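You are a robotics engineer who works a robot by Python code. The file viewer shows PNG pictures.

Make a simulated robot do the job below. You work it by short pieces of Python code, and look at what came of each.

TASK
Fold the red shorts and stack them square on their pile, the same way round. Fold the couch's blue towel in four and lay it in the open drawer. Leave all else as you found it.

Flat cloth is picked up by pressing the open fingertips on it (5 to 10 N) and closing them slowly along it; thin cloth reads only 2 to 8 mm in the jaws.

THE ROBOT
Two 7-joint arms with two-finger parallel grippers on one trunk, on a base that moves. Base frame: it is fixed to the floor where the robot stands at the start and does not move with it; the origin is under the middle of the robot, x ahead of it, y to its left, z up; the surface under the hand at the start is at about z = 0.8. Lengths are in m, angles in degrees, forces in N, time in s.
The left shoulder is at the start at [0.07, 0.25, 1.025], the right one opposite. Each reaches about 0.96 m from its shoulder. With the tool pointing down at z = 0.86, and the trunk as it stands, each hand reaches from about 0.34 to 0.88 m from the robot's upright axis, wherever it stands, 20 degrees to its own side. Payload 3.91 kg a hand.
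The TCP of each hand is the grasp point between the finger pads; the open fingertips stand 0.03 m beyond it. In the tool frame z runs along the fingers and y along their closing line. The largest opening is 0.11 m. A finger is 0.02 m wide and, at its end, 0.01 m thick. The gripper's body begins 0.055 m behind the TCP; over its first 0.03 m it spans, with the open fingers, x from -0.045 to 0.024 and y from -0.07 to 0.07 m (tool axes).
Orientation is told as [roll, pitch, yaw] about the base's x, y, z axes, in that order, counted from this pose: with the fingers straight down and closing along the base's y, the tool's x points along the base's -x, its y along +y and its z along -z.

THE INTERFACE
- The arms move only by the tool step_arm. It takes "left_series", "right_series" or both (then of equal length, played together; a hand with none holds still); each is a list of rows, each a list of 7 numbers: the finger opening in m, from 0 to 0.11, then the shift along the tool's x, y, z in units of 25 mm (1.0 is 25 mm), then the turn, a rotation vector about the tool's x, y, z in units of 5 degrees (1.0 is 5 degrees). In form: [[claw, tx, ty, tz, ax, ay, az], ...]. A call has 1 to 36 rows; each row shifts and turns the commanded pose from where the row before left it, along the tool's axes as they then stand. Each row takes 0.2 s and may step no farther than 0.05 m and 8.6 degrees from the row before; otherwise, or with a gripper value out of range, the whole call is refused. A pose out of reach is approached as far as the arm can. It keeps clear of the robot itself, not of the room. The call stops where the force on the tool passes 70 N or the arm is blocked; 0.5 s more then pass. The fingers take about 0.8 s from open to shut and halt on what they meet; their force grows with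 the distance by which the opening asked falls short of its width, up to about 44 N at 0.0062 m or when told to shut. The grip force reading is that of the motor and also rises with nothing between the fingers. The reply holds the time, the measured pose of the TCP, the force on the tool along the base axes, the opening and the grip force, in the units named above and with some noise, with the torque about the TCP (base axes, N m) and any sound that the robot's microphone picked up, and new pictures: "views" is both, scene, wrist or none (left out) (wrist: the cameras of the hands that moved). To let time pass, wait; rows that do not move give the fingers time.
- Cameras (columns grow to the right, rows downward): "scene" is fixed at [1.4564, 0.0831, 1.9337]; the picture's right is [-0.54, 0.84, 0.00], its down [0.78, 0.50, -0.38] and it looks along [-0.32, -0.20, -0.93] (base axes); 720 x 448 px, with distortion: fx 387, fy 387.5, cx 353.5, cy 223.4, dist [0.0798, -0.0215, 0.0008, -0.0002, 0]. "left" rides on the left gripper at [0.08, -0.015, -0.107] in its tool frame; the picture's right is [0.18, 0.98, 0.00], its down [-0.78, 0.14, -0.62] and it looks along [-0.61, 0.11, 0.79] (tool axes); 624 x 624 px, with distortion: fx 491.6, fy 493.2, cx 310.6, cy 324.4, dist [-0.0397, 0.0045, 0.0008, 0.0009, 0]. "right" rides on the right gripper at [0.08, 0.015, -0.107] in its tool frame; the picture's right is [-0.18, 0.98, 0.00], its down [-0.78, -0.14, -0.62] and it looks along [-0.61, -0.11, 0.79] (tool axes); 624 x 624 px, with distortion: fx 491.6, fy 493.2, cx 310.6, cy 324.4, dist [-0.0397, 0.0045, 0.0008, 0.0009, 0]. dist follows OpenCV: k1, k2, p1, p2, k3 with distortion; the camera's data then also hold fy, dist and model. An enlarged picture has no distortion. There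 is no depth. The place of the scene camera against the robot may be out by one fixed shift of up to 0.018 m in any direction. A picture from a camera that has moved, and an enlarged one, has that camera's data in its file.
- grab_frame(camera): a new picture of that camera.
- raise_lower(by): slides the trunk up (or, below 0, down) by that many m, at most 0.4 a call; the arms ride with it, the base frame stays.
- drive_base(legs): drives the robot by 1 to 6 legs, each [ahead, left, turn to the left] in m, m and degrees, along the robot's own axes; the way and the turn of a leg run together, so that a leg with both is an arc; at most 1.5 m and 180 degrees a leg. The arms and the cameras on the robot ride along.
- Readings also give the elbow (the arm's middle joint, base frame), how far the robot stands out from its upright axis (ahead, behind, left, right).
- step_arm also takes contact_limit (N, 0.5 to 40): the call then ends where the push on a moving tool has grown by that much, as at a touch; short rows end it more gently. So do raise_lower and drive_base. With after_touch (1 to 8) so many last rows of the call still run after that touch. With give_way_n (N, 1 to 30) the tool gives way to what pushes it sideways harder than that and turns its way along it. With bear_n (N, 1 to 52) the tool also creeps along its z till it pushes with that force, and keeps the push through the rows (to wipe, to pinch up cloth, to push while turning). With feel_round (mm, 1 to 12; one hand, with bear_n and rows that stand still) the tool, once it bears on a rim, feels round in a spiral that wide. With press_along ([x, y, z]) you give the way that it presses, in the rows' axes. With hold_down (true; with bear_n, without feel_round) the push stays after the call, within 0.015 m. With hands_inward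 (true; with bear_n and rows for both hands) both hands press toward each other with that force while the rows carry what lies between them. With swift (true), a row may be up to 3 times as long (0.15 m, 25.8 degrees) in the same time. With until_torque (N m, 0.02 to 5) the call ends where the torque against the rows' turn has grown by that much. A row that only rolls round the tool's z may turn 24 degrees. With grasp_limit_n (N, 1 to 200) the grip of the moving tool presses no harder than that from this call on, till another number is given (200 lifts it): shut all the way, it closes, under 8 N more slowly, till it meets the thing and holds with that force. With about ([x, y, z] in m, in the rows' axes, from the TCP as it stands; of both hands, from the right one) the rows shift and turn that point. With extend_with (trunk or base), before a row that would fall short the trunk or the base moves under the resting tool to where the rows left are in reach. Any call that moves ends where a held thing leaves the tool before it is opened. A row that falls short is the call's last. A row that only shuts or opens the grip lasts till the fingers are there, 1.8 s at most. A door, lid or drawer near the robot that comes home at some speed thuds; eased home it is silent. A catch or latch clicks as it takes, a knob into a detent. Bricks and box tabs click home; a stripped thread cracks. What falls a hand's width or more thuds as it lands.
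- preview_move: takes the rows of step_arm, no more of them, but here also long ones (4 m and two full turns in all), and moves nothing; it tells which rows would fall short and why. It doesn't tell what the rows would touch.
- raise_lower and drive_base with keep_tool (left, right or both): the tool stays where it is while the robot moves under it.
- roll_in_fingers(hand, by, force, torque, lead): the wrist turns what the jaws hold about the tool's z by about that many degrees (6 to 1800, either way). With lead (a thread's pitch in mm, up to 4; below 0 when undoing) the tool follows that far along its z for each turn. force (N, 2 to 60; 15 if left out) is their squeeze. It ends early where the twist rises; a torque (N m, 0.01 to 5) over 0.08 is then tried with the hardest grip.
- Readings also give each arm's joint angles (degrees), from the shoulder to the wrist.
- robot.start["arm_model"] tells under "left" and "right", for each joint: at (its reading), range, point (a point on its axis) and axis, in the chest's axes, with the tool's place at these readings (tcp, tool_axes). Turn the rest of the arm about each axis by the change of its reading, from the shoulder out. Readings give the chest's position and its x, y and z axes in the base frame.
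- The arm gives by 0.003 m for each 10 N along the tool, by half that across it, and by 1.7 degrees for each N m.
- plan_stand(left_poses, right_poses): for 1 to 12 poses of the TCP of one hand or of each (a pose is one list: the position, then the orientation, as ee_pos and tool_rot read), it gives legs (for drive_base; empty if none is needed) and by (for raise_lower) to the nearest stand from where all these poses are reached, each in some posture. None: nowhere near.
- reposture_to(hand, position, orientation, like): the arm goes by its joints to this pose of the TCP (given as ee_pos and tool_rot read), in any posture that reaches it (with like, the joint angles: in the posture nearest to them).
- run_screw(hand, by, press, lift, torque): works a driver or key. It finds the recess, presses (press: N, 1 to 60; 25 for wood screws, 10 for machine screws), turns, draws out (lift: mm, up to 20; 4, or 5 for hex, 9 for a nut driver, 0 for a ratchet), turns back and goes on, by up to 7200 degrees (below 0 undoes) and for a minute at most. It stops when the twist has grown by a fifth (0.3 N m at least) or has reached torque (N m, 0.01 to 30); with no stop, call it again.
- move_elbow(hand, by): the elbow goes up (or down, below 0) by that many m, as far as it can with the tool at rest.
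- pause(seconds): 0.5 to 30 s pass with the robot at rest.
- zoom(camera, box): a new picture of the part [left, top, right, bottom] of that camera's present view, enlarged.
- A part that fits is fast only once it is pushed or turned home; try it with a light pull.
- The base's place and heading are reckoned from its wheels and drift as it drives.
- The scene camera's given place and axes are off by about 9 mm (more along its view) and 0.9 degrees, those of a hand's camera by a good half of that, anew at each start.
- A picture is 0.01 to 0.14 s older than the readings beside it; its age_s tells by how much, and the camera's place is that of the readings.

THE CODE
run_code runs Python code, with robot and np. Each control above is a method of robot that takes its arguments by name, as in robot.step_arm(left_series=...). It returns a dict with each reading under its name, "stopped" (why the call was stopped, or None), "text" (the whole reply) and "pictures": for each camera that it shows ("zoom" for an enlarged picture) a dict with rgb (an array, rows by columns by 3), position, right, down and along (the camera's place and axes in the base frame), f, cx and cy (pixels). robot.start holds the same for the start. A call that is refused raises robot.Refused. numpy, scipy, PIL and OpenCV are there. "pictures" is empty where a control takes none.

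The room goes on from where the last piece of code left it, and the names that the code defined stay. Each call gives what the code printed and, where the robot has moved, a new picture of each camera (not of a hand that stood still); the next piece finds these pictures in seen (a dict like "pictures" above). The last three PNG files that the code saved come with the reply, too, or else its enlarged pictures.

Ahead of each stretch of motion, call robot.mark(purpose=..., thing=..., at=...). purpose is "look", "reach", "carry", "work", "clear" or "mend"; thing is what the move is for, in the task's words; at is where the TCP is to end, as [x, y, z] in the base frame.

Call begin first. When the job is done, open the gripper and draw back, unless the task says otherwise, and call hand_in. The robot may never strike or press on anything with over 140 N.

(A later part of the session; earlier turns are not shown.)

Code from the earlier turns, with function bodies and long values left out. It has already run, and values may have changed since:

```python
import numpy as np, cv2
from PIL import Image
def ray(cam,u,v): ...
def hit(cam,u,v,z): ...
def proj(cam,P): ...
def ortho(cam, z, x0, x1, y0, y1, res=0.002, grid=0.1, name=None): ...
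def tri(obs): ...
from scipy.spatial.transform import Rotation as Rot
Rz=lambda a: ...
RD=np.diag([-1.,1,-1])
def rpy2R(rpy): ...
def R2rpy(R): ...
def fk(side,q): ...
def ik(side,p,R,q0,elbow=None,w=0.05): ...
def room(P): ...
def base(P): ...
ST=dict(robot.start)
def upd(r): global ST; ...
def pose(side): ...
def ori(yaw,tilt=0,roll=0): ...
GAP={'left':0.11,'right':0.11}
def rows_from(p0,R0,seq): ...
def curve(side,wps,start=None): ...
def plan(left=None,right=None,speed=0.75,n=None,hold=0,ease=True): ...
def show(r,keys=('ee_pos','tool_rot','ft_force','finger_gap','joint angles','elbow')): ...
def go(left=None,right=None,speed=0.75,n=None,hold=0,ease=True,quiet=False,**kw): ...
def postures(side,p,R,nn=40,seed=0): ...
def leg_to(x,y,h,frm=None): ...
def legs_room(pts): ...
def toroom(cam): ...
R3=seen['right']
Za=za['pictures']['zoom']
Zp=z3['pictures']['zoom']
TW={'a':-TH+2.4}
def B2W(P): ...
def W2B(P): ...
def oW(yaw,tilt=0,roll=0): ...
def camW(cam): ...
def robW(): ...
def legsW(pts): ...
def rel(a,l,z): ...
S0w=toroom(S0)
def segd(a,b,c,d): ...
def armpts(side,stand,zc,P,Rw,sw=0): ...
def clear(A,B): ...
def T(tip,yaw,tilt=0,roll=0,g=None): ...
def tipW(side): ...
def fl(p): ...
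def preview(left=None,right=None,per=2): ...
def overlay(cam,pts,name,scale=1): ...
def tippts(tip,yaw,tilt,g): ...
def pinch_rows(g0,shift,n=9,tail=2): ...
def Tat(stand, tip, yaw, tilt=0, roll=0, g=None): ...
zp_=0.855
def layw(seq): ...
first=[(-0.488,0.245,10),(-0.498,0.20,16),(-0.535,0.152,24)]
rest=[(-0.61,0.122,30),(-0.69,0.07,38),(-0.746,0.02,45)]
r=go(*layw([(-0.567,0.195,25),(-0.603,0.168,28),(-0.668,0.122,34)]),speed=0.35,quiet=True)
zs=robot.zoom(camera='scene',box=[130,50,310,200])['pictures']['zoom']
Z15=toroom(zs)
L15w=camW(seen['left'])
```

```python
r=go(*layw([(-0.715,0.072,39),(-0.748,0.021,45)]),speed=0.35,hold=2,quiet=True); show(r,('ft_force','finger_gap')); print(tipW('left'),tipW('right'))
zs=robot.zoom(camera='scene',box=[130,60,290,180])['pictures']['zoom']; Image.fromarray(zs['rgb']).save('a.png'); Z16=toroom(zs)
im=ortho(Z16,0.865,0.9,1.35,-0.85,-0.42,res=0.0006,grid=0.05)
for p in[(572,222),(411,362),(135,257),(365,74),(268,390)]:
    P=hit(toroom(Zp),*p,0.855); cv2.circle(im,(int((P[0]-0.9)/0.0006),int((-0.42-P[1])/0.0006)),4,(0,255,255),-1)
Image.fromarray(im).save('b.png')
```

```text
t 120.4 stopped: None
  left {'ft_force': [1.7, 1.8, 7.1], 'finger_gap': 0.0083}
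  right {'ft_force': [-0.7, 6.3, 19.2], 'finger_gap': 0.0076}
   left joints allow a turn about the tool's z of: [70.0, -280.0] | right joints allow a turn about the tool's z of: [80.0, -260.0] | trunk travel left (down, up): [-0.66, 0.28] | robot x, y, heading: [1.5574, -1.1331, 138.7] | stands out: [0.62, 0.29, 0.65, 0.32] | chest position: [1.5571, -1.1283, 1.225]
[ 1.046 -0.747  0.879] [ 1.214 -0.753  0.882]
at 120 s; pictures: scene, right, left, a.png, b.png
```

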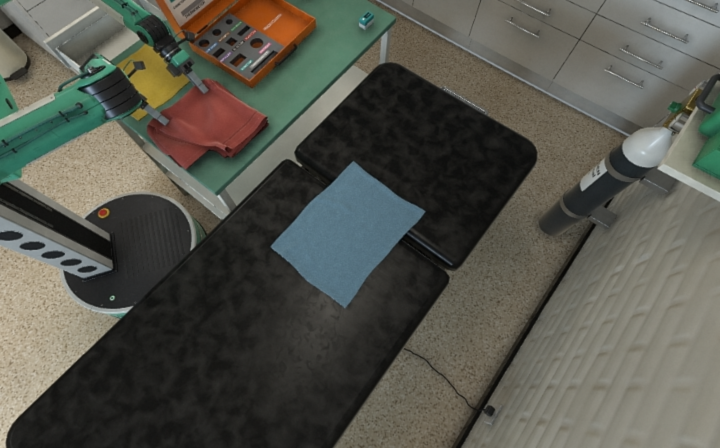

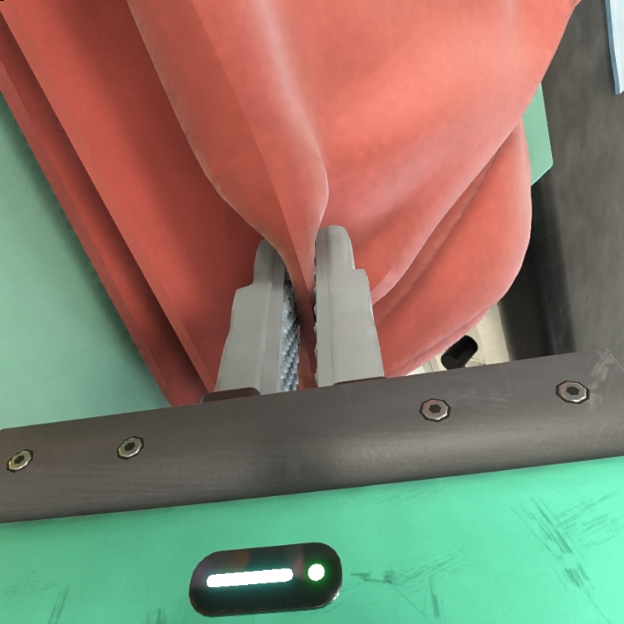

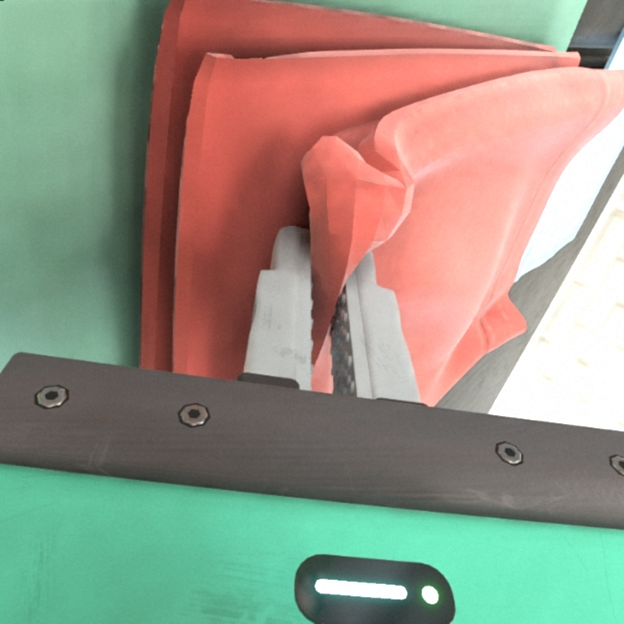

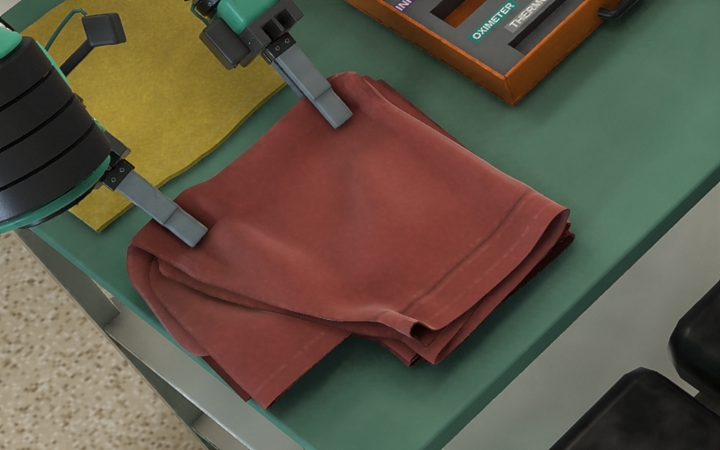

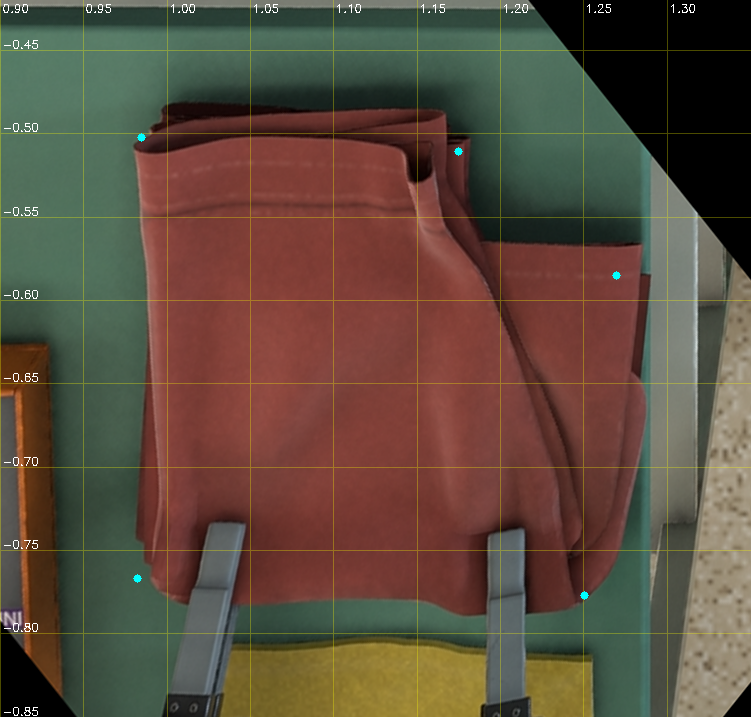

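```python
Lw=[T([1.046,-0.748,0.887],-2,0,45,g=0.012),T([1.046,-0.742,0.895],-2,0,45,g=0.036),T([1.048,-0.785,0.922],-2,0,43,g=0.04),T([1.07,-0.79,1.0],-2,0,25,g=0.05)]
Rw=[T([1.2135,-0.754,0.890],-2,-13,45,g=0.012),T([1.2135,-0.748,0.898],-2,-13,45,g=0.036),T([1.222,-0.791,0.925],-2,-13,43,g=0.04),T([1.25,-0.785,1.0],-2,-13,25,g=0.05)]
t=robot.preview_move(**plan(Lw,Rw))['text']; print(t)
if t.startswith('every'):
    robot.mark(purpose='clear',thing='red shorts',at=fl(Rw[-1][0]))
    r=go(Lw[:2],Rw[:2],n=4,hold=1,ease=False,quiet=True); show(r,('ft_force','finger_gap'))
    r=go(Lw[2:],Rw[2:],speed=0.5,quiet=True); show(r,('ft_force','finger_gap')); print(tipW('left'),tipW('right'))
    zs=robot.zoom(camera='scene',box=[130,60,290,180])['pictures']['zoom']; Image.fromarray(zs['rgb']).save('a.png')
```

```text
every row is in reach
t 122.3 stopped: None
  left {'ft_force': [0.0, -0.4, 0.0], 'finger_gap': 0.0364}
  right {'ft_force': [0.3, -2.5, 1.4], 'finger_gap': 0.0363}
   left joints allow a turn about the tool's z of: [70.0, -280.0] | right joints allow a turn about the tool's z of: [80.0, -260.0] | trunk travel left (down, up): [-0.66, 0.28] | robot x, y, heading: [1.5574, -1.1332, 138.7] | stands out: [0.62, 0.29, 0.65, 0.32] | chest position: [1.555, -1.1285, 1.2246]
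t 124.6 stopped: None
  left {'ft_force': [-0.1, 0.0, 0.3], 'finger_gap': 0.0504}
  right {'ft_force': [-0.1, 0.1, -0.6], 'finger_gap': 0.0497}
   left joints allow a turn about the tool's z of: [80.0, -260.0] | right joints allow a turn about the tool's z of: [80.0, -260.0] | trunk travel left (down, up): [-0.66, 0.28] | robot x, y, heading: [1.5574, -1.1332, 138.7] | stands out: [0.6, 0.29, 0.66, 0.31] | chest position: [1.555, -1.1282, 1.2247]
[ 1.07 -0.79  1.  ] [ 1.25  -0.784  1.   ]
at 125 s; pictures: scene, right, left, a.png
```

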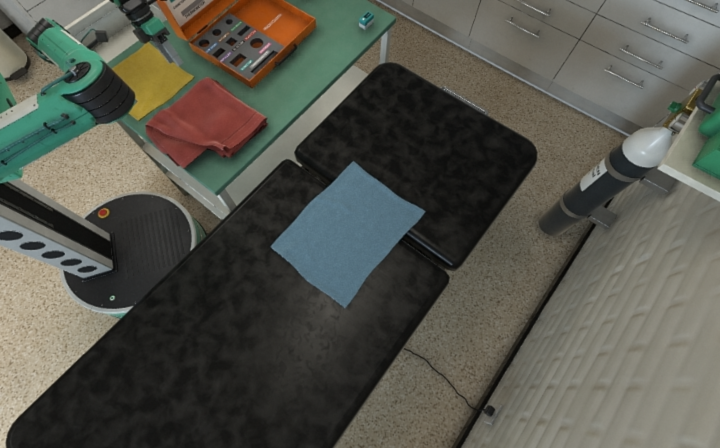

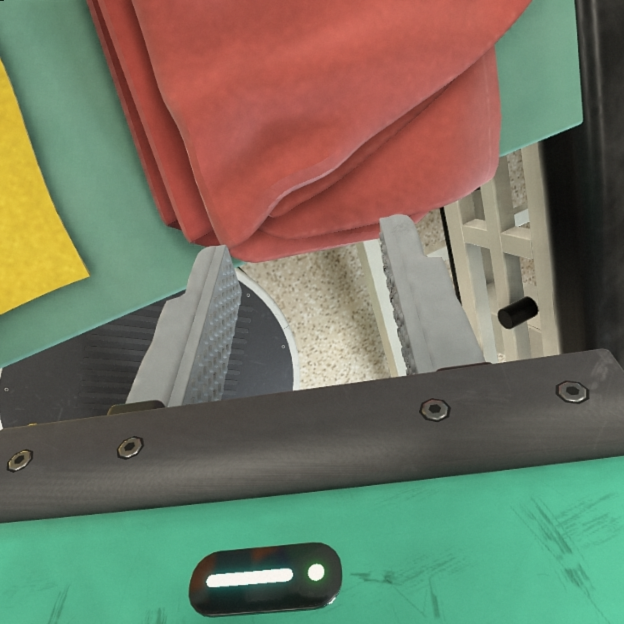

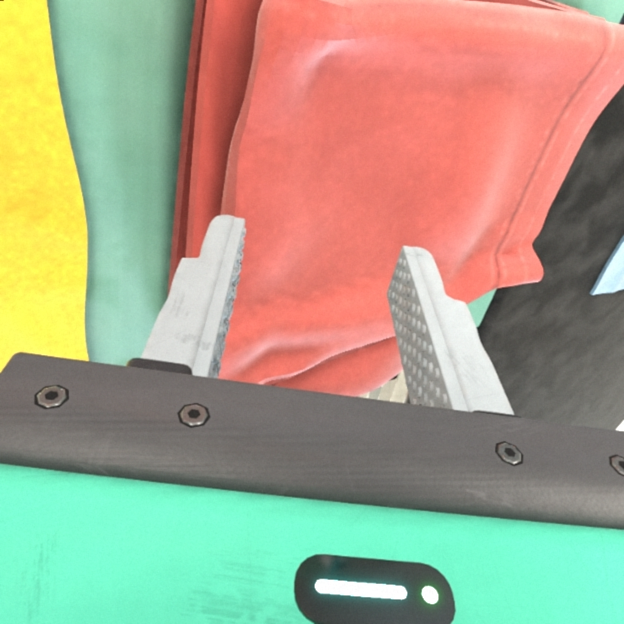

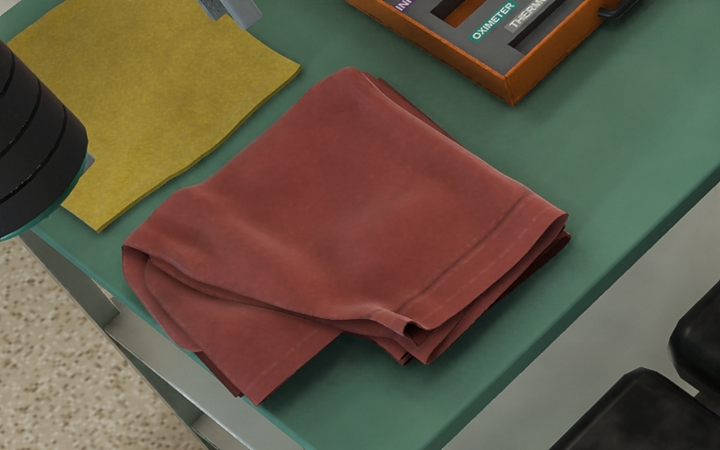

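```python
Zaw=toroom(Za)
def vert(cam,a,za,b):
    P=hit(cam,*a,za); o,d=ray(cam,*b); s=((P-o)[:2]@d[:2])/(d[:2]@d[:2]); return P,o+s*d
print('table corner',hit(Zaw,213,377,0.834))
for zt in(0.77,0.795):
    P,Q=vert(Zaw,(78,197),zt,(180,308)); print(zt,'front top/bottom',P,Q)
    o,d=ray(Zaw,130,223); Pw=o+d*((P[1]+0.018)-o[1])/d[1]; print('  side top at front',Pw)
    o,d=ray(Zaw,205,278); F=o+d*((P[1]+0.028)-o[1])/d[1]; print('  floor corner +u',F)
    print('  floor corner -u',hit(Zaw,515,57,F[2]),' -u wall top',hit(Zaw,590,55,Pw[2]),'+u wall top at table',hit(Zaw,268,333,Pw[2]))
R3r=toroom(R3); print('R3: table',hit(R3r,596,37,0.834),'front',hit(R3r,342,95,0.795),'wall',hit(R3r,347,66,0.77),hit(R3r,485,0,0.77))
zt_=robot.zoom(camera='scene',box=[240,145,460,320])['pictures']['zoom']; ZT=toroom(zt_)
ortho(ZT,0.807,0.85,1.4,-0.3,0.2,res=0.0007,grid=0.05,name='a.png')
zz=robot.zoom(camera='left',box=[400,130,624,354])['pictures']['zoom']; Image.fromarray(zz['rgb'][::-1,::-1]).save('b.png')
zz=robot.zoom(camera='scene',box=[140,115,250,180])['pictures']['zoom']; Image.fromarray(zz['rgb']).save('c.png')
```

```text
table corner [ 1.279 -1.115  0.834]
0.77 front top/bottom [ 1.221 -1.446  0.77 ] [ 1.219 -1.446  0.637]
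  side top at front [ 1.205 -1.428  0.74 ]
  floor corner +u [ 1.188 -1.418  0.668]
  floor corner -u [ 0.825 -1.411  0.668]  -u wall top [ 0.816 -1.265  0.74 ] +u wall top at table [ 1.206 -1.232  0.74 ]
0.795 front top/bottom [ 1.225 -1.41   0.795] [ 1.224 -1.41   0.665]
  side top at front [ 1.21  -1.392  0.766]
  floor corner +u [ 1.193 -1.382  0.695]
  floor corner -u [ 0.839 -1.375  0.695]  -u wall top [ 0.829 -1.233  0.766] +u wall top at table [ 1.211 -1.201  0.766]
R3: table [ 1.283 -1.192  0.834] front [ 1.233 -1.477  0.795] wall [ 1.215 -1.459  0.77 ] [ 1.219 -1.287  0.77 ]
at 125 s; pictures: a.png, b.png, c.png
```

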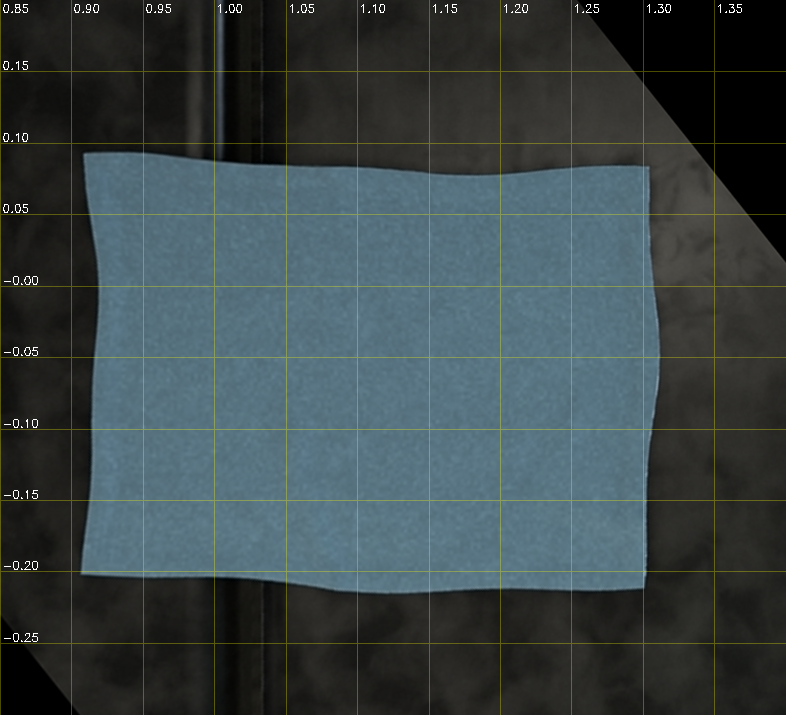

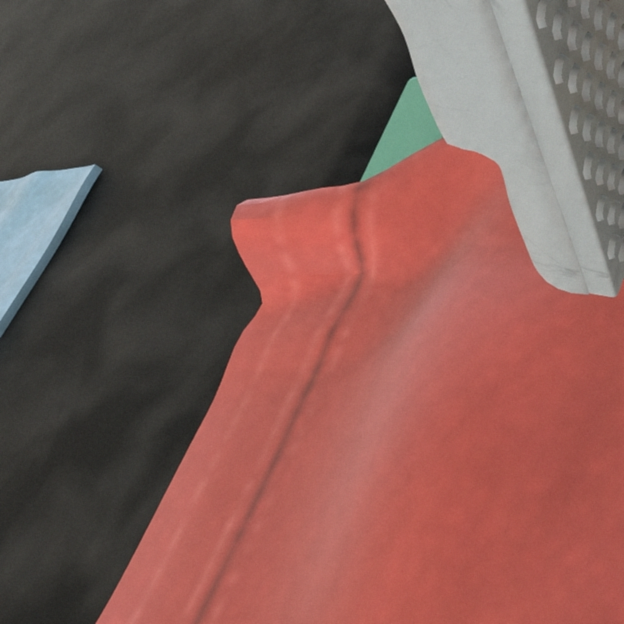

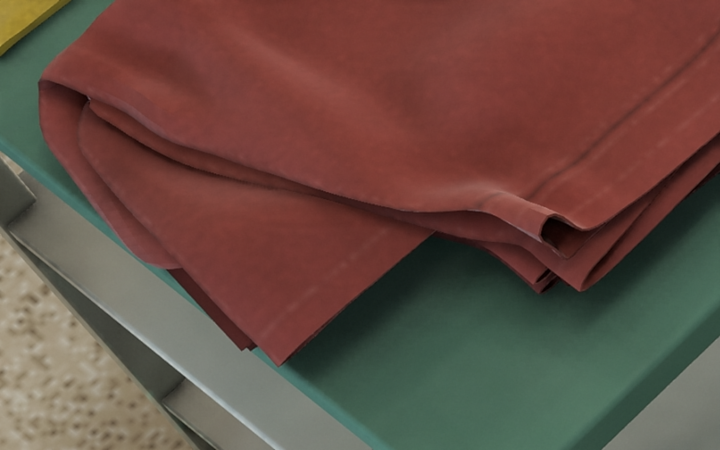

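```python
TW['t']=TW['t']+[-0.010,0.006,0]; print(robW())
for stand in[(1.625,-0.70,105),(1.625,-0.70,100),(1.625,-0.70,110)]:
  for tl in(-22,-28):
    Lw=[];Rw=[]
    for (ul,v,z,t_,ro) in[(1.1,-0.15,1.02,-10,10),(0.945,-0.06,0.95,tl,0),(0.945,-0.06,0.80,tl,0),(0.99,-0.06,0.98,tl,0),(1.33,-0.03,0.97,tl/2,5),(1.36,-0.10,0.89,tl/2,20),(1.36,-0.20,0.82,tl/2,40)]:
        Lw.append(Tat(stand,[ul,v,z],0,t_,ro)); Rw.append(Tat(stand,[ul+0.32,v,z],0,t_,ro))
    print(stand,tl,preview(Lw,Rw)[:300])
```

```text
[  1.622  -0.929 146.7  ]
(1.625, -0.7, 105) -22 right hand would fall short: row 7 (row 7: joint 3, 5 at its end (1 is at the shoulder); short by 0.009 m and 1.0 degrees; another posture of the arm reaches the last pose; with extend_with the robot looks for a place from which the rows are in reach)
(1.625, -0.7, 105) -28 right hand would fall short: row 7 (row 7: joint 5 at its end (1 is at the shoulder); short by 0.028 m and 4.0 degrees; another posture of the arm reaches the last pose; with extend_with the robot looks for a place from which the rows are in reach)
(1.625, -0.7, 100) -22 every row is in reach
(1.625, -0.7, 100) -28 right hand would fall short: row 7 (row 7: joint 5 at its end (1 is at the shoulder); short by 0.019 m and 3.0 degrees; another posture of the arm reaches the last pose; with extend_with the robot looks for a place from which the rows are in reach)
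(1.625, -0.7, 110) -22 right hand would fall short: row 7 (row 7: joint 5 at its end (1 is at the shoulder); short by 0.026 m and 4.0 degrees; another posture of the arm reaches the last pose; with extend_with the robot looks for a place from which the rows are in reach)
(1.625, -0.7, 110) -28 right hand would fall short: row 7 (row 7: joint 5 at its end (1 is at the shoulder); short by 0.034 m and 5.0 degrees; another posture of the arm reaches the last pose; with extend_with the robot looks for a place from which the rows are in reach)
at 125 s; pictures: scene
```

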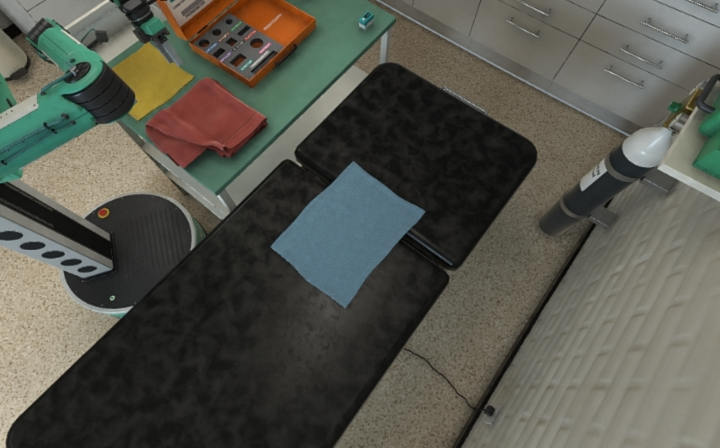

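```python
robot.mark(purpose='reach',thing="blue towel (ends of its long midline)",at=fl(W2B([1.265,-0.064,0.835])))
L=legsW([(1.632,-0.815,124),(1.628,-0.703,102)]); print(L)
r=upd(robot.drive_base(legs=L)); print(r['stopped'],robW(),tipW('left'),tipW('right'))
Lw=[T([0.955,-0.058,0.93],0,-22,0,g=0.064)]; Rw=[T([1.27,-0.064,0.93],0,-22,0,g=0.064)]
t=robot.preview_move(**plan(Lw,Rw))['text']; print(t)
if not r['stopped'] and t.startswith('every'):
    r=go(Lw,Rw,hold=1,quiet=True); show(r,('ft_force','finger_gap','joint angles')); print(tipW('left'),tipW('right'))
```

```text
[[0.073334474306958, -0.08871356543805181, -22.69999999999999], [0.10530517908503015, -0.040327145229305604, -22.0]]
None [  1.627  -0.694 103.4  ] [ 1.314 -0.208  1.   ] [ 1.449 -0.327  0.999]
every row is in reach
t 131.1 stopped: None
  left {'ft_force': [0.0, 0.4, 0.7], 'finger_gap': 0.0634, 'joint angles': [83.0, 39.3, -90.6, 51.9, 66.5, -83.0, -87.7]}
  right {'ft_force': [-0.1, 0.5, 0.1], 'finger_gap': 0.0641, 'joint angles': [82.8, -7.5, -92.3, 49.8, -86.9, 63.7, -21.5]}
   left joints allow a turn about the tool's z of: [80.0, -270.0] | right joints allow a turn about the tool's z of: [190.0, -150.0] | trunk travel left (down, up): [-0.66, 0.28] | robot x, y, heading: [1.5951, -0.9015, 95.4] | stands out: [0.83, 0.29, 0.56, 0.31] | chest position: [1.5921, -0.8993, 1.2249]
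[ 0.954 -0.058  0.93 ] [ 1.27  -0.064  0.929]
at 131 s; pictures: scene, right, left
```

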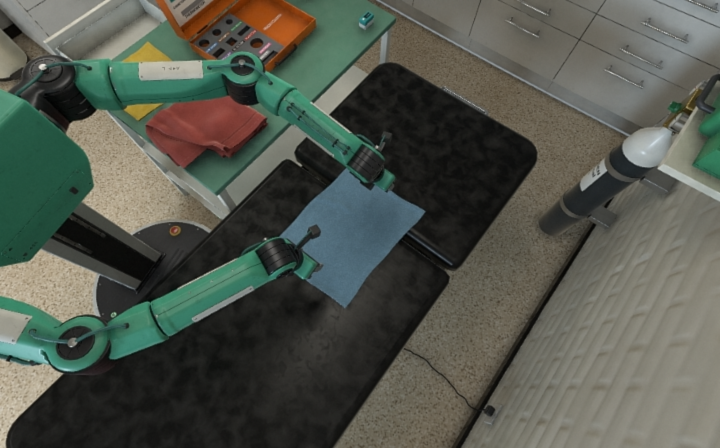

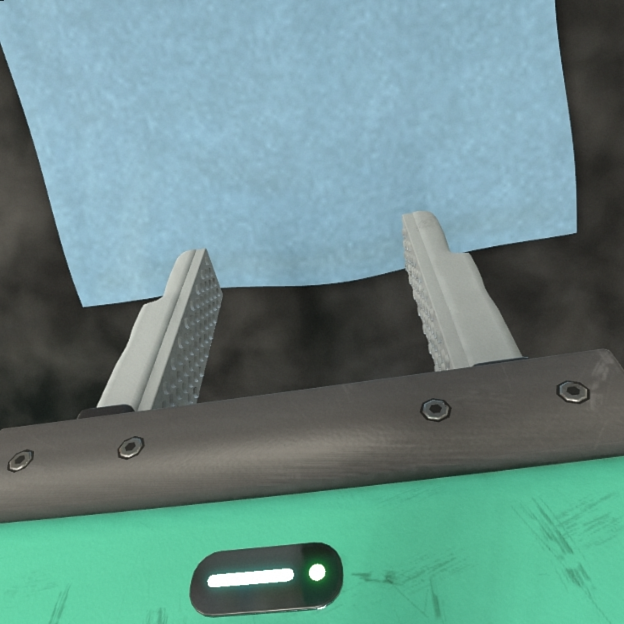

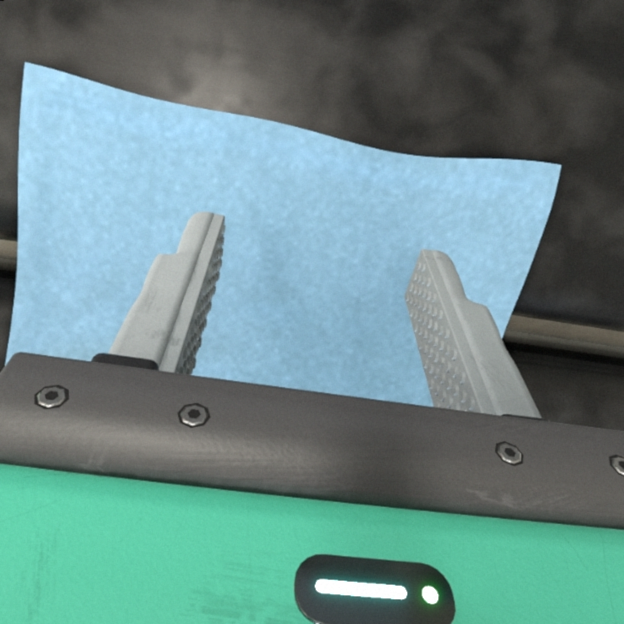

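```python
L17w=camW(seen['left']); R17w=camW(seen['right'])
for s,c,obs in(('left',L17w,[(225,213),(423,250)]),('right',R17w,[(206,249),(403,214)])):
    p,R=pose(s); g=ST[s+'_finger_gap']
    pts=[B2W(p+R@[0.01,sg*g/2,0.03]) for sg in(-1,1)]; pr=proj(c,pts); print(s,pr,np.array(obs)-pr)
zt=0.807
A=[hit(L17w,24,62,zt),hit(L17w,562,165,zt)]; B=[hit(R17w,83,307,zt),hit(R17w,577,232,zt)]
print('left end',A,np.mean(A,0)); print('right end',B,np.mean(B,0))
print('L edges',hit(L17w,18,200,zt),hit(L17w,535,270,zt),hit(L17w,300,128,zt),'R edges',hit(R17w,52,210,zt),hit(R17w,574,160,zt),hit(R17w,0,42,zt),hit(R17w,554,0,zt),hit(R17w,320,285,zt))
```

```text
left [[213.836 217.304]
 [413.045 249.94 ]] [[11.164 -4.304]
 [ 9.955  0.06 ]]
right [[203.747 249.493]
 [406.22  216.683]] [[ 2.253 -0.493]
 [-3.22  -2.683]]
left end [array([ 0.893, -0.209,  0.807]), array([0.895, 0.086, 0.807])] [ 0.894 -0.062  0.807]
right end [array([ 1.294, -0.217,  0.807]), array([1.295, 0.074, 0.807])] [ 1.294 -0.071  0.807]
L edges [ 0.963 -0.211  0.807] [0.956 0.087 0.807] [ 0.902 -0.065  0.807] R edges [ 1.235 -0.219  0.807] [1.256 0.073 0.807] [ 1.144 -0.221  0.807] [1.178 0.066 0.807] [ 1.303 -0.071  0.807]
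at 131 s; pictures: none, as the robot has not moved
```

```python
Lw=[T([0.931,-0.0665,0.828],-1,-22)]; Rw=[T([1.256,-0.073,0.828],-1,-22)]
Lw2=[T([0.931,-0.0665,0.800],-1,-22)]; Rw2=[T([1.256,-0.073,0.800],-1,-22)]
t=robot.preview_move(**plan(Lw+Lw2,Rw+Rw2))['text']; print(t)
if t.startswith('every'):
    robot.mark(purpose='reach',thing="blue towel (ends of its long midline)",at=fl(T([1.256,-0.073,0.808],-1,-22)[0]))
    r=go(Lw,Rw,n=5,quiet=True)
    r=go(Lw2,Rw2,n=4,ease=False,contact_limit=3,quiet=True); print(r['stopped'],tipW('left'),tipW('right'))
    still=[[0.064,0,0,0,0,0,0]]*4
    r=upd(robot.step_arm(left_series=still,right_series=still,bear_n=7)); show(r,('ft_force','torque')); print(tipW('left'),tipW('right'))
    if min(r['left_ft_force'][2],r['right_ft_force'][2])>5:
        robot.mark(purpose='work',thing='blue towel (first fold)',at=fl(pose('right')[0]))
        r=upd(robot.step_arm(left_series=pinch_rows(0.064,0,n=9),right_series=pinch_rows(0.064,0,n=9),bear_n=7)); GAP['left']=GAP['right']=0
        show(r,('ft_force','finger_gap','finger_force')); print(tipW('left'),tipW('right'))
```

```text
every row is in reach
stopped in row 4 (left hand): the force on the tool changed by as much as was asked; the commanded pose now lies on the row's line, as far along as the tool got [ 0.931 -0.067  0.808] [ 1.255 -0.073  0.808]
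t 136.4 stopped: None
  left {'ft_force': [1.7, -0.3, 6.5], 'torque': [-0.12, 0.01, 0.04]}
  right {'ft_force': [-0.1, 0.6, 5.4], 'torque': [-0.06, -0.03, 0.02]}
   left joints allow a turn about the tool's z of: [80.0, -270.0] | right joints allow a turn about the tool's z of: [200.0, -140.0] | trunk travel left (down, up): [-0.659, 0.281] | robot x, y, heading: [1.5951, -0.9015, 95.4] | stands out: [0.83, 0.29, 0.58, 0.32] | chest position: [1.5932, -0.9006, 1.2233]
[ 0.93  -0.066  0.807] [ 1.255 -0.073  0.806]
t 145.4 stopped: None
  left {'ft_force': [-0.6, 1.0, 6.6], 'finger_gap': 0.006, 'finger_force': 7.3}
  right {'ft_force': [0.8, 0.5, 8.7], 'finger_gap': 0.0076, 'finger_force': 10.1}
   left joints allow a turn about the tool's z of: [80.0, -270.0] | right joints allow a turn about the tool's z of: [200.0, -140.0] | trunk travel left (down, up): [-0.659, 0.281] | robot x, y, heading: [1.5951, -0.9015, 95.4] | stands out: [0.83, 0.29, 0.57, 0.32] | chest position: [1.5931, -0.901, 1.2233]
[ 0.93  -0.066  0.807] [ 1.254 -0.073  0.806]
at 145 s; pictures: scene, right, left
```

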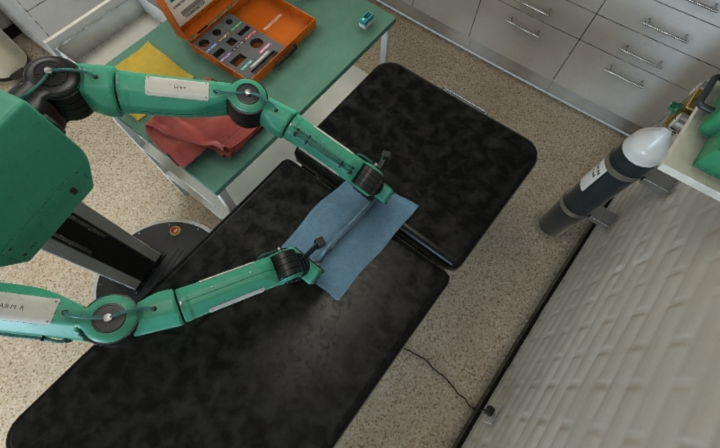

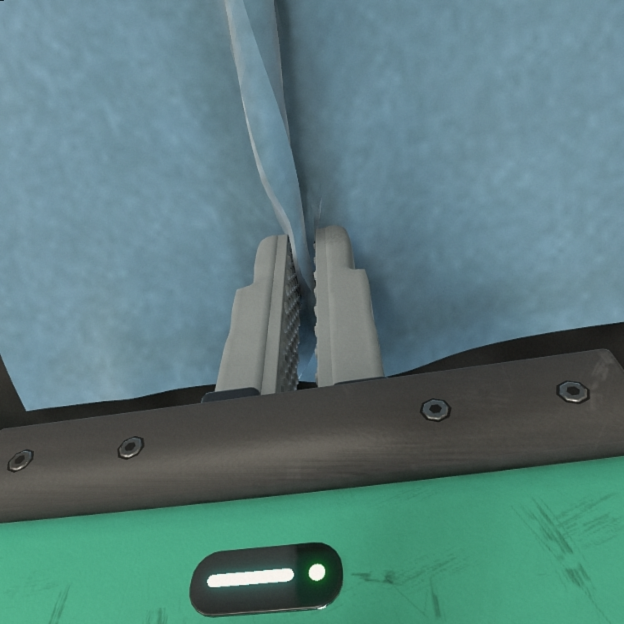

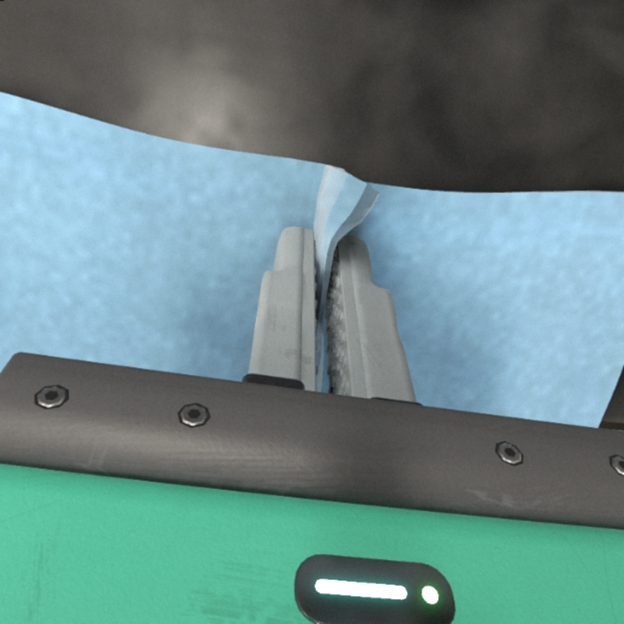

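```python
def T2(tip,yaw,tilt=0,roll=0,g=None):
    R=Rz(yaw-TW['a'])@Rot.from_euler('x',roll,degrees=True).as_matrix()@Rot.from_euler('y',-tilt,degrees=True).as_matrix()@RD
    return (W2B(tip)-0.03*R[:,2],R,g)
def tw(seq):
    Lw=[];Rw=[]
    for s in seq:
        u,v,z,ro=s[:4]; g=s[4] if len(s)>4 else None
        Lw.append(T2([u,v,z],-1,-22,ro,g)); Rw.append(T2([u+0.3235,v-0.0065,z],-1,-22,ro,g))
    return Lw,Rw
a=[(0.931,-0.0665,0.88,0),(0.95,-0.06,0.95,0),(1.05,0.01,0.965,5),(1.13,0.055,0.945,14)]
b=[(1.13,0.03,0.922,18),(1.13,-0.02,0.898,24),(1.13,-0.075,0.862,30),(1.13,-0.12,0.823,35)]
t=robot.preview_move(**plan(*tw(a+b),speed=0.9))['text']; print(t)
if t.startswith('every'):
    robot.mark(purpose='work',thing='blue towel (first fold)',at=fl(tw(b)[1][-1][0]))
    r=go(*tw(a),speed=0.55,quiet=True); show(r,('ft_force','finger_gap')); print(tipW('left'),tipW('right'))
    zs=robot.zoom(camera='scene',box=[260,180,460,340])['pictures']['zoom']; Image.fromarray(zs['rgb']).save('a.png')
```

```text
every row is in reach
t 149.7 stopped: None
  left {'ft_force': [1.0, 0.2, 0.1], 'finger_gap': 0.0059}
  right {'ft_force': [-0.1, 0.9, -0.3], 'finger_gap': 0.0071}
   left joints allow a turn about the tool's z of: [100.0, -280.0] | right joints allow a turn about the tool's z of: [200.0, -140.0] | trunk travel left (down, up): [-0.659, 0.281] | robot x, y, heading: [1.5951, -0.9015, 95.4] | stands out: [0.88, 0.29, 0.47, 0.43] | chest position: [1.5937, -0.8984, 1.2224]
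[1.128 0.055 0.942] [1.453 0.048 0.94 ]
at 150 s; pictures: scene, right, left, a.png
```

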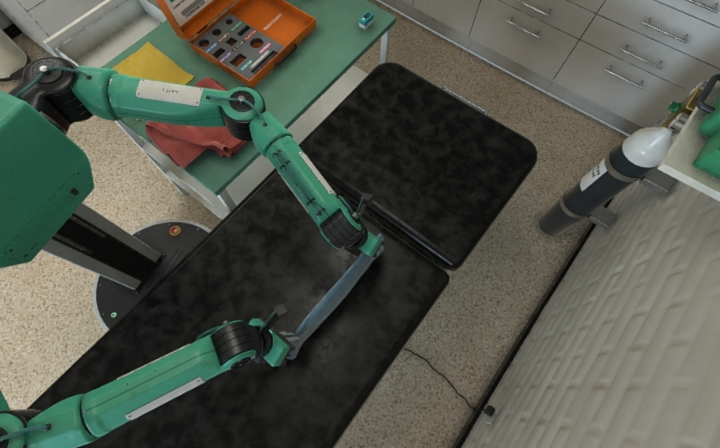

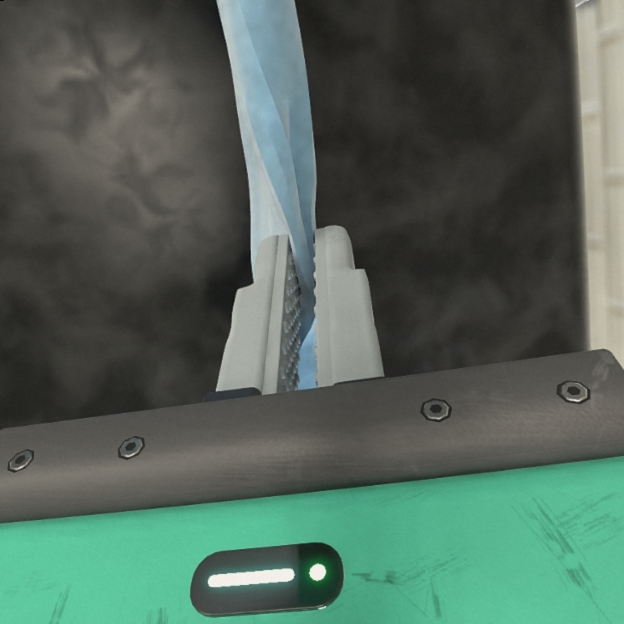

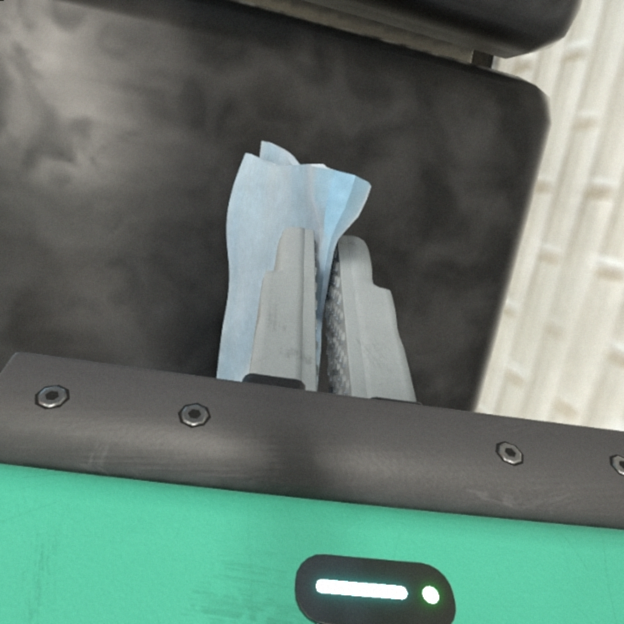

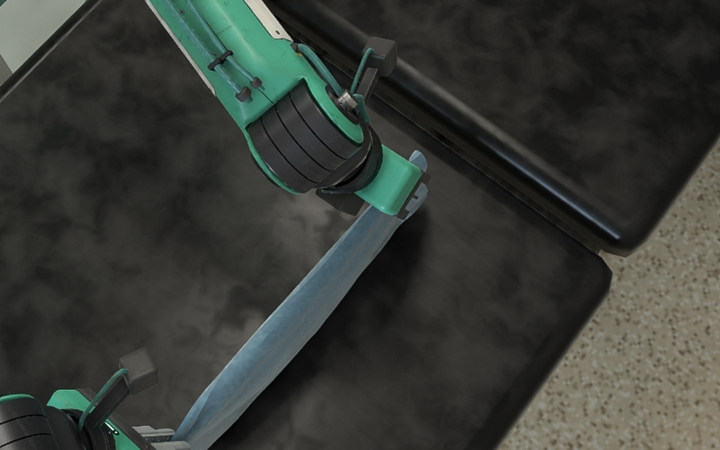

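```python
b=[(1.13,0.02,0.921,18),(1.13,-0.03,0.902,24),(1.13,-0.09,0.866,30),(1.13,-0.135,0.824,35)]
r=go(*tw(b),speed=0.4,hold=1,quiet=True); show(r,('ft_force','finger_gap')); print(tipW('left'),tipW('right'))
zs=robot.zoom(camera='scene',box=[230,200,430,360])['pictures']['zoom']; Image.fromarray(zs['rgb']).save('a.png')
```

```text
t 153.4 stopped: None
  left {'ft_force': [0.5, 0.2, 0.5], 'finger_gap': 0.0059}
  right {'ft_force': [-0.2, 0.8, -0.5], 'finger_gap': 0.0071}
   left joints allow a turn about the tool's z of: [170.0, -290.0] | right joints allow a turn about the tool's z of: [170.0, -240.0] | trunk travel left (down, up): [-0.659, 0.281] | robot x, y, heading: [1.5951, -0.9015, 95.4] | stands out: [0.67, 0.29, 0.64, 0.43] | chest position: [1.5931, -0.9004, 1.2228]
[ 1.131 -0.136  0.824] [ 1.453 -0.142  0.824]
at 153 s; pictures: scene, right, left, a.png
```

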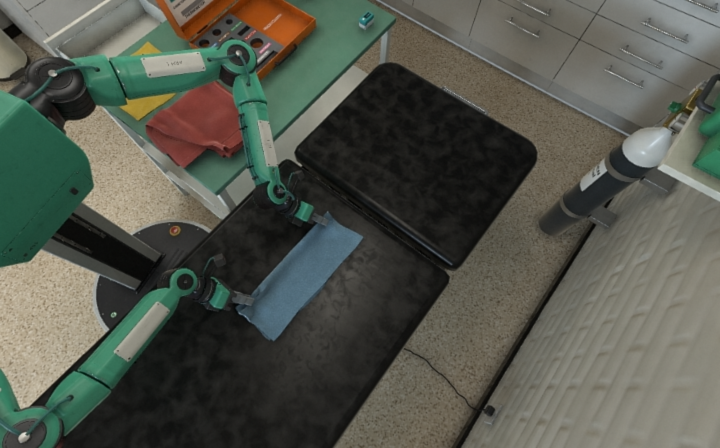

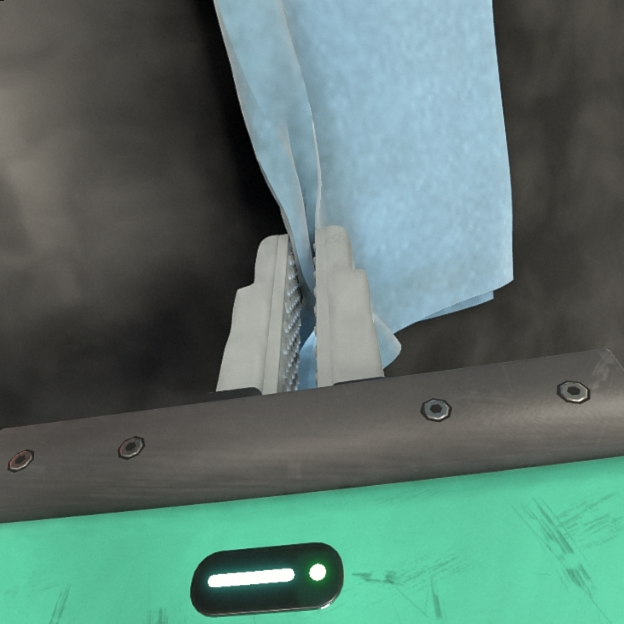

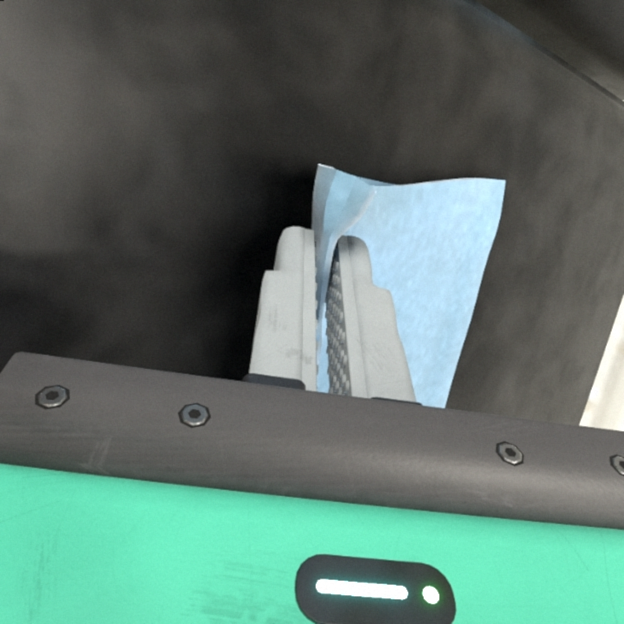

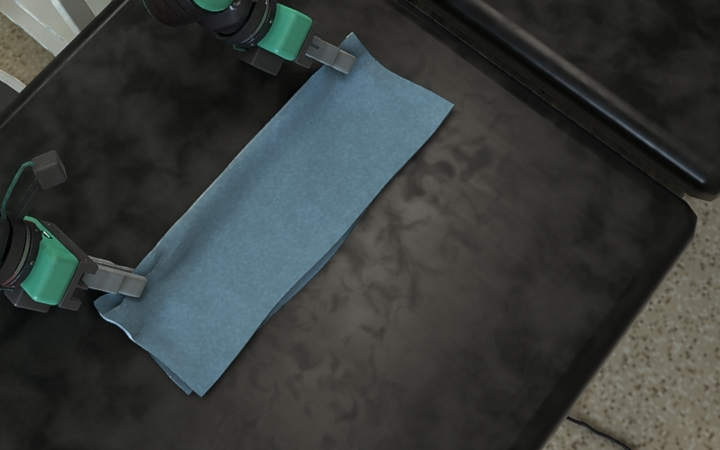

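```python
Lw,Rw=tw([(1.131,-0.137,0.826,35,0.012),(1.131,-0.134,0.830,35,0.03)])
robot.mark(purpose='clear',thing='blue towel',at=fl(tw([(1.14,-0.19,0.86,33)])[1][0][0]))
r=go(Lw,Rw,n=3,hold=1,ease=False,quiet=True); show(r,('ft_force','finger_gap'))
Lw,Rw=tw([(1.132,-0.172,0.836,35,0.034),(1.14,-0.195,0.885,30,0.04)])
Lw+=[T([1.22,-0.15,0.97],40,-8,12,g=0.05),T([1.292,-0.10,1.0],89,0,0,g=0.064)]
Rw+=[T([1.62,-0.22,0.97],20,-10,12,g=0.05),T([1.78,-0.22,1.0],45,0,0,g=0.06)]
pl=plan(Lw,Rw,speed=0.7); t=robot.preview_move(**pl)['text']; print(len(pl['left_series']),t)
if t.startswith('every'):
    r=go(Lw[:2],Rw[:2],speed=0.45,quiet=True)
    robot.mark(purpose='reach',thing='blue towel (middle of the folded strip)',at=fl(T([1.292,-0.09,0.806],89)[0]))
    r=go(Lw[2:],Rw[2:],speed=0.8,hold=1,quiet=True); show(r,('ft_force','finger_gap','joint angles')); print(tipW('left'),tipW('right'))
```

```text
t 155.0 stopped: None
  left {'ft_force': [0.1, 0.1, 0.1], 'finger_gap': 0.03}
  right {'ft_force': [-0.1, 0.6, -0.5], 'finger_gap': 0.0302}
   left joints allow a turn about the tool's z of: [170.0, -290.0] | right joints allow a turn about the tool's z of: [170.0, -240.0] | trunk travel left (down, up): [-0.659, 0.281] | robot x, y, heading: [1.5951, -0.9015, 95.4] | stands out: [0.68, 0.29, 0.64, 0.44] | chest position: [1.5932, -0.9004, 1.2228]
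21 every row is in reach
t 161.4 stopped: None
  left {'ft_force': [0.3, 0.2, 0.3], 'finger_gap': 0.065, 'joint angles': [77.3, 33.8, -71.0, 86.7, 78.6, -101.2, 36.0]}
  right {'ft_force': [0.1, 0.5, -0.2], 'finger_gap': 0.0582, 'joint angles': [101.8, 61.5, -104.0, 131.0, -88.2, 83.7, -52.9]}
   left joints allow a turn about the tool's z of: [200.0, -140.0] | right joints allow a turn about the tool's z of: [220.0, -110.0] | trunk travel left (down, up): [-0.659, 0.281] | robot x, y, heading: [1.5951, -0.9015, 95.4] | stands out: [0.71, 0.29, 0.54, 0.67] | chest position: [1.5951, -0.8999, 1.2233]
[ 1.291 -0.1    0.999] [ 1.78  -0.219  0.999]
at 161 s; pictures: scene, right, left
```

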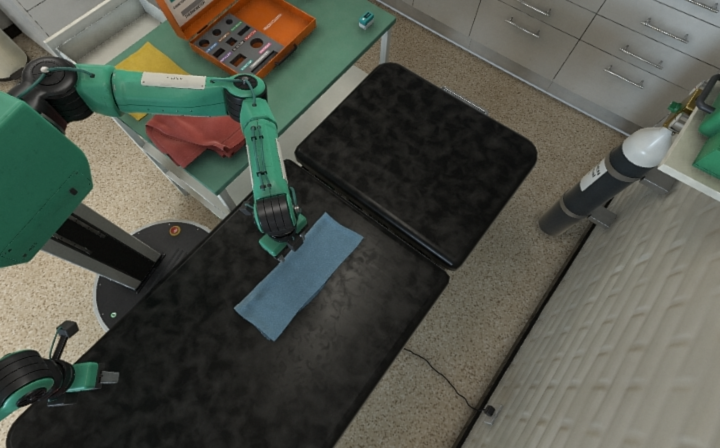

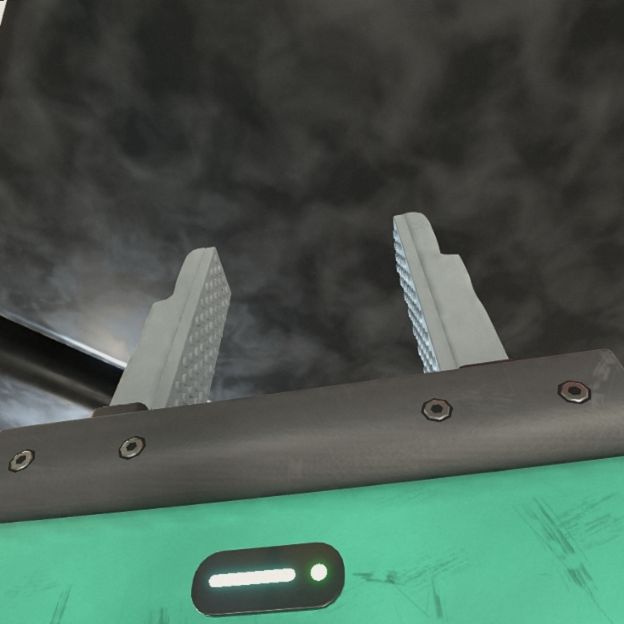

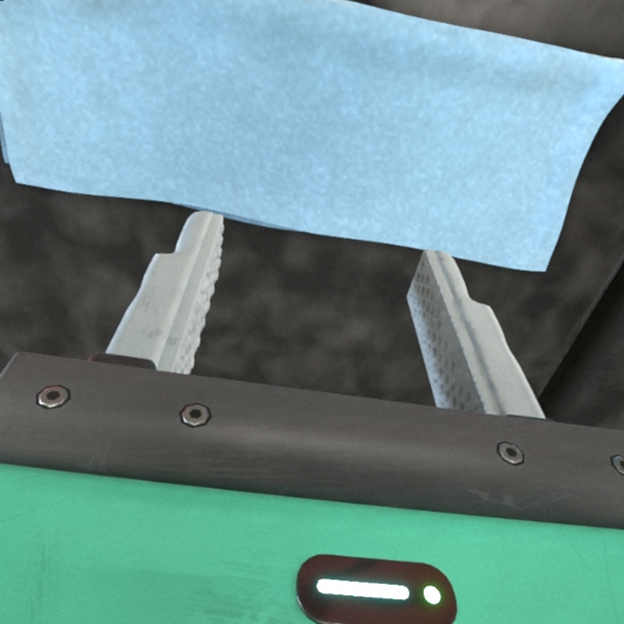

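```python
L18w=camW(seen['left']); zt=0.81
for p in[(16,183),(3,160),(0,20),(546,271),(623,64),(583,165),(355,0),(290,229)]: print(p,hit(L18w,*p,zt))
Z18=toroom(robot.zoom(camera='scene',box=[220,200,400,350])['pictures']['zoom'])
a=ortho(L18w,zt,1.05,1.55,-0.22,0.05,res=0.0006,grid=0.05); b=ortho(Z18,zt,1.05,1.55,-0.22,0.05,res=0.0006,grid=0.05)
Image.fromarray(np.vstack([a,b])).save('c.png')
```

```text
(16, 183) [ 1.486 -0.018  0.81 ]
(3, 160) [ 1.492 -0.034  0.81 ]
(0, 20) [ 1.478 -0.12   0.81 ]
(546, 271) [ 1.088 -0.011  0.81 ]
(623, 64) [ 1.107 -0.158  0.81 ]
(583, 165) [ 1.101 -0.095  0.81 ]
(355, 0) [ 1.276 -0.161  0.81 ]
(290, 229) [ 1.292 -0.014  0.81 ]
at 161 s; pictures: c.png
```

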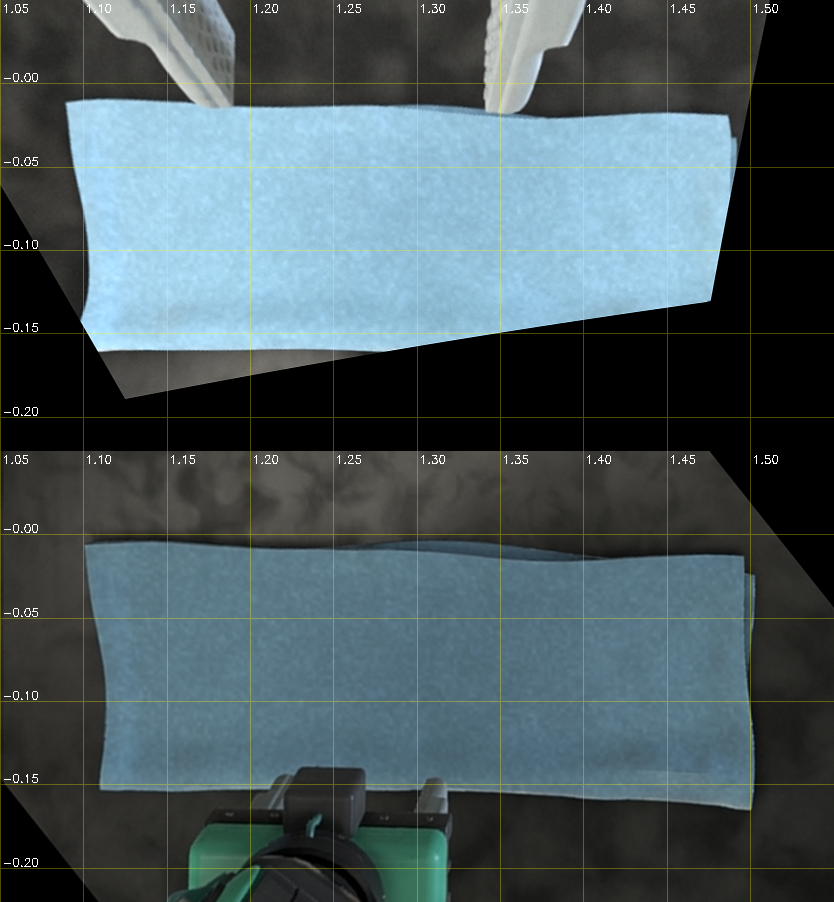

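```python
def T2at(stand,tip,yaw,tilt=0,roll=0,g=None):
    c=robW(); dh=c[2]-stand[2]
    p=np.array([c[0],c[1],0])+Rz(dh)@(np.array(tip)-[stand[0],stand[1],0])
    return T2(p,yaw+dh,tilt,roll,g)
o,d=ray(S0w,155,0); print('lid at picture top',o+d*(0.927-o[0])/d[0]); o,d=ray(S0w,190,40); print('hinge',o+d*(0.927-o[0])/d[0])
for h in(128,134,140):
  for t1,t2 in((12,-24),(10,-20)):
    s1=(1.627,-0.694,h); s2=(1.63,-1.36,172)
    Lw=[T2at(s1,[1.299,-0.137,z],89,t1) for z in(0.95,0.80,1.02)]; Rw=[T2at(s1,[1.301,-0.039,z],89,t2) for z in(0.95,0.80,1.02)]
    for u,z,ro in[(0.98,1.03,0),(0.87,0.90,8),(0.95,0.82,20),(1.07,0.735,30)]:
        Lw.append(T2at(s2,[u,-1.385,z],90,t1,ro)); Rw.append(T2at(s2,[u,-1.287,z],90,t2,ro))
    print(h,t1,t2,preview(Lw,Rw)[:330])
```

```text
lid at picture top [ 0.927 -1.018  0.987]
hinge [ 0.927 -0.91   0.894]
128 12 -24 every row is in reach
128 10 -20 every row is in reach
134 12 -24 every row is in reach
134 10 -20 every row is in reach
140 12 -24 every row is in reach
140 10 -20 every row is in reach
at 161 s; pictures: scene
```

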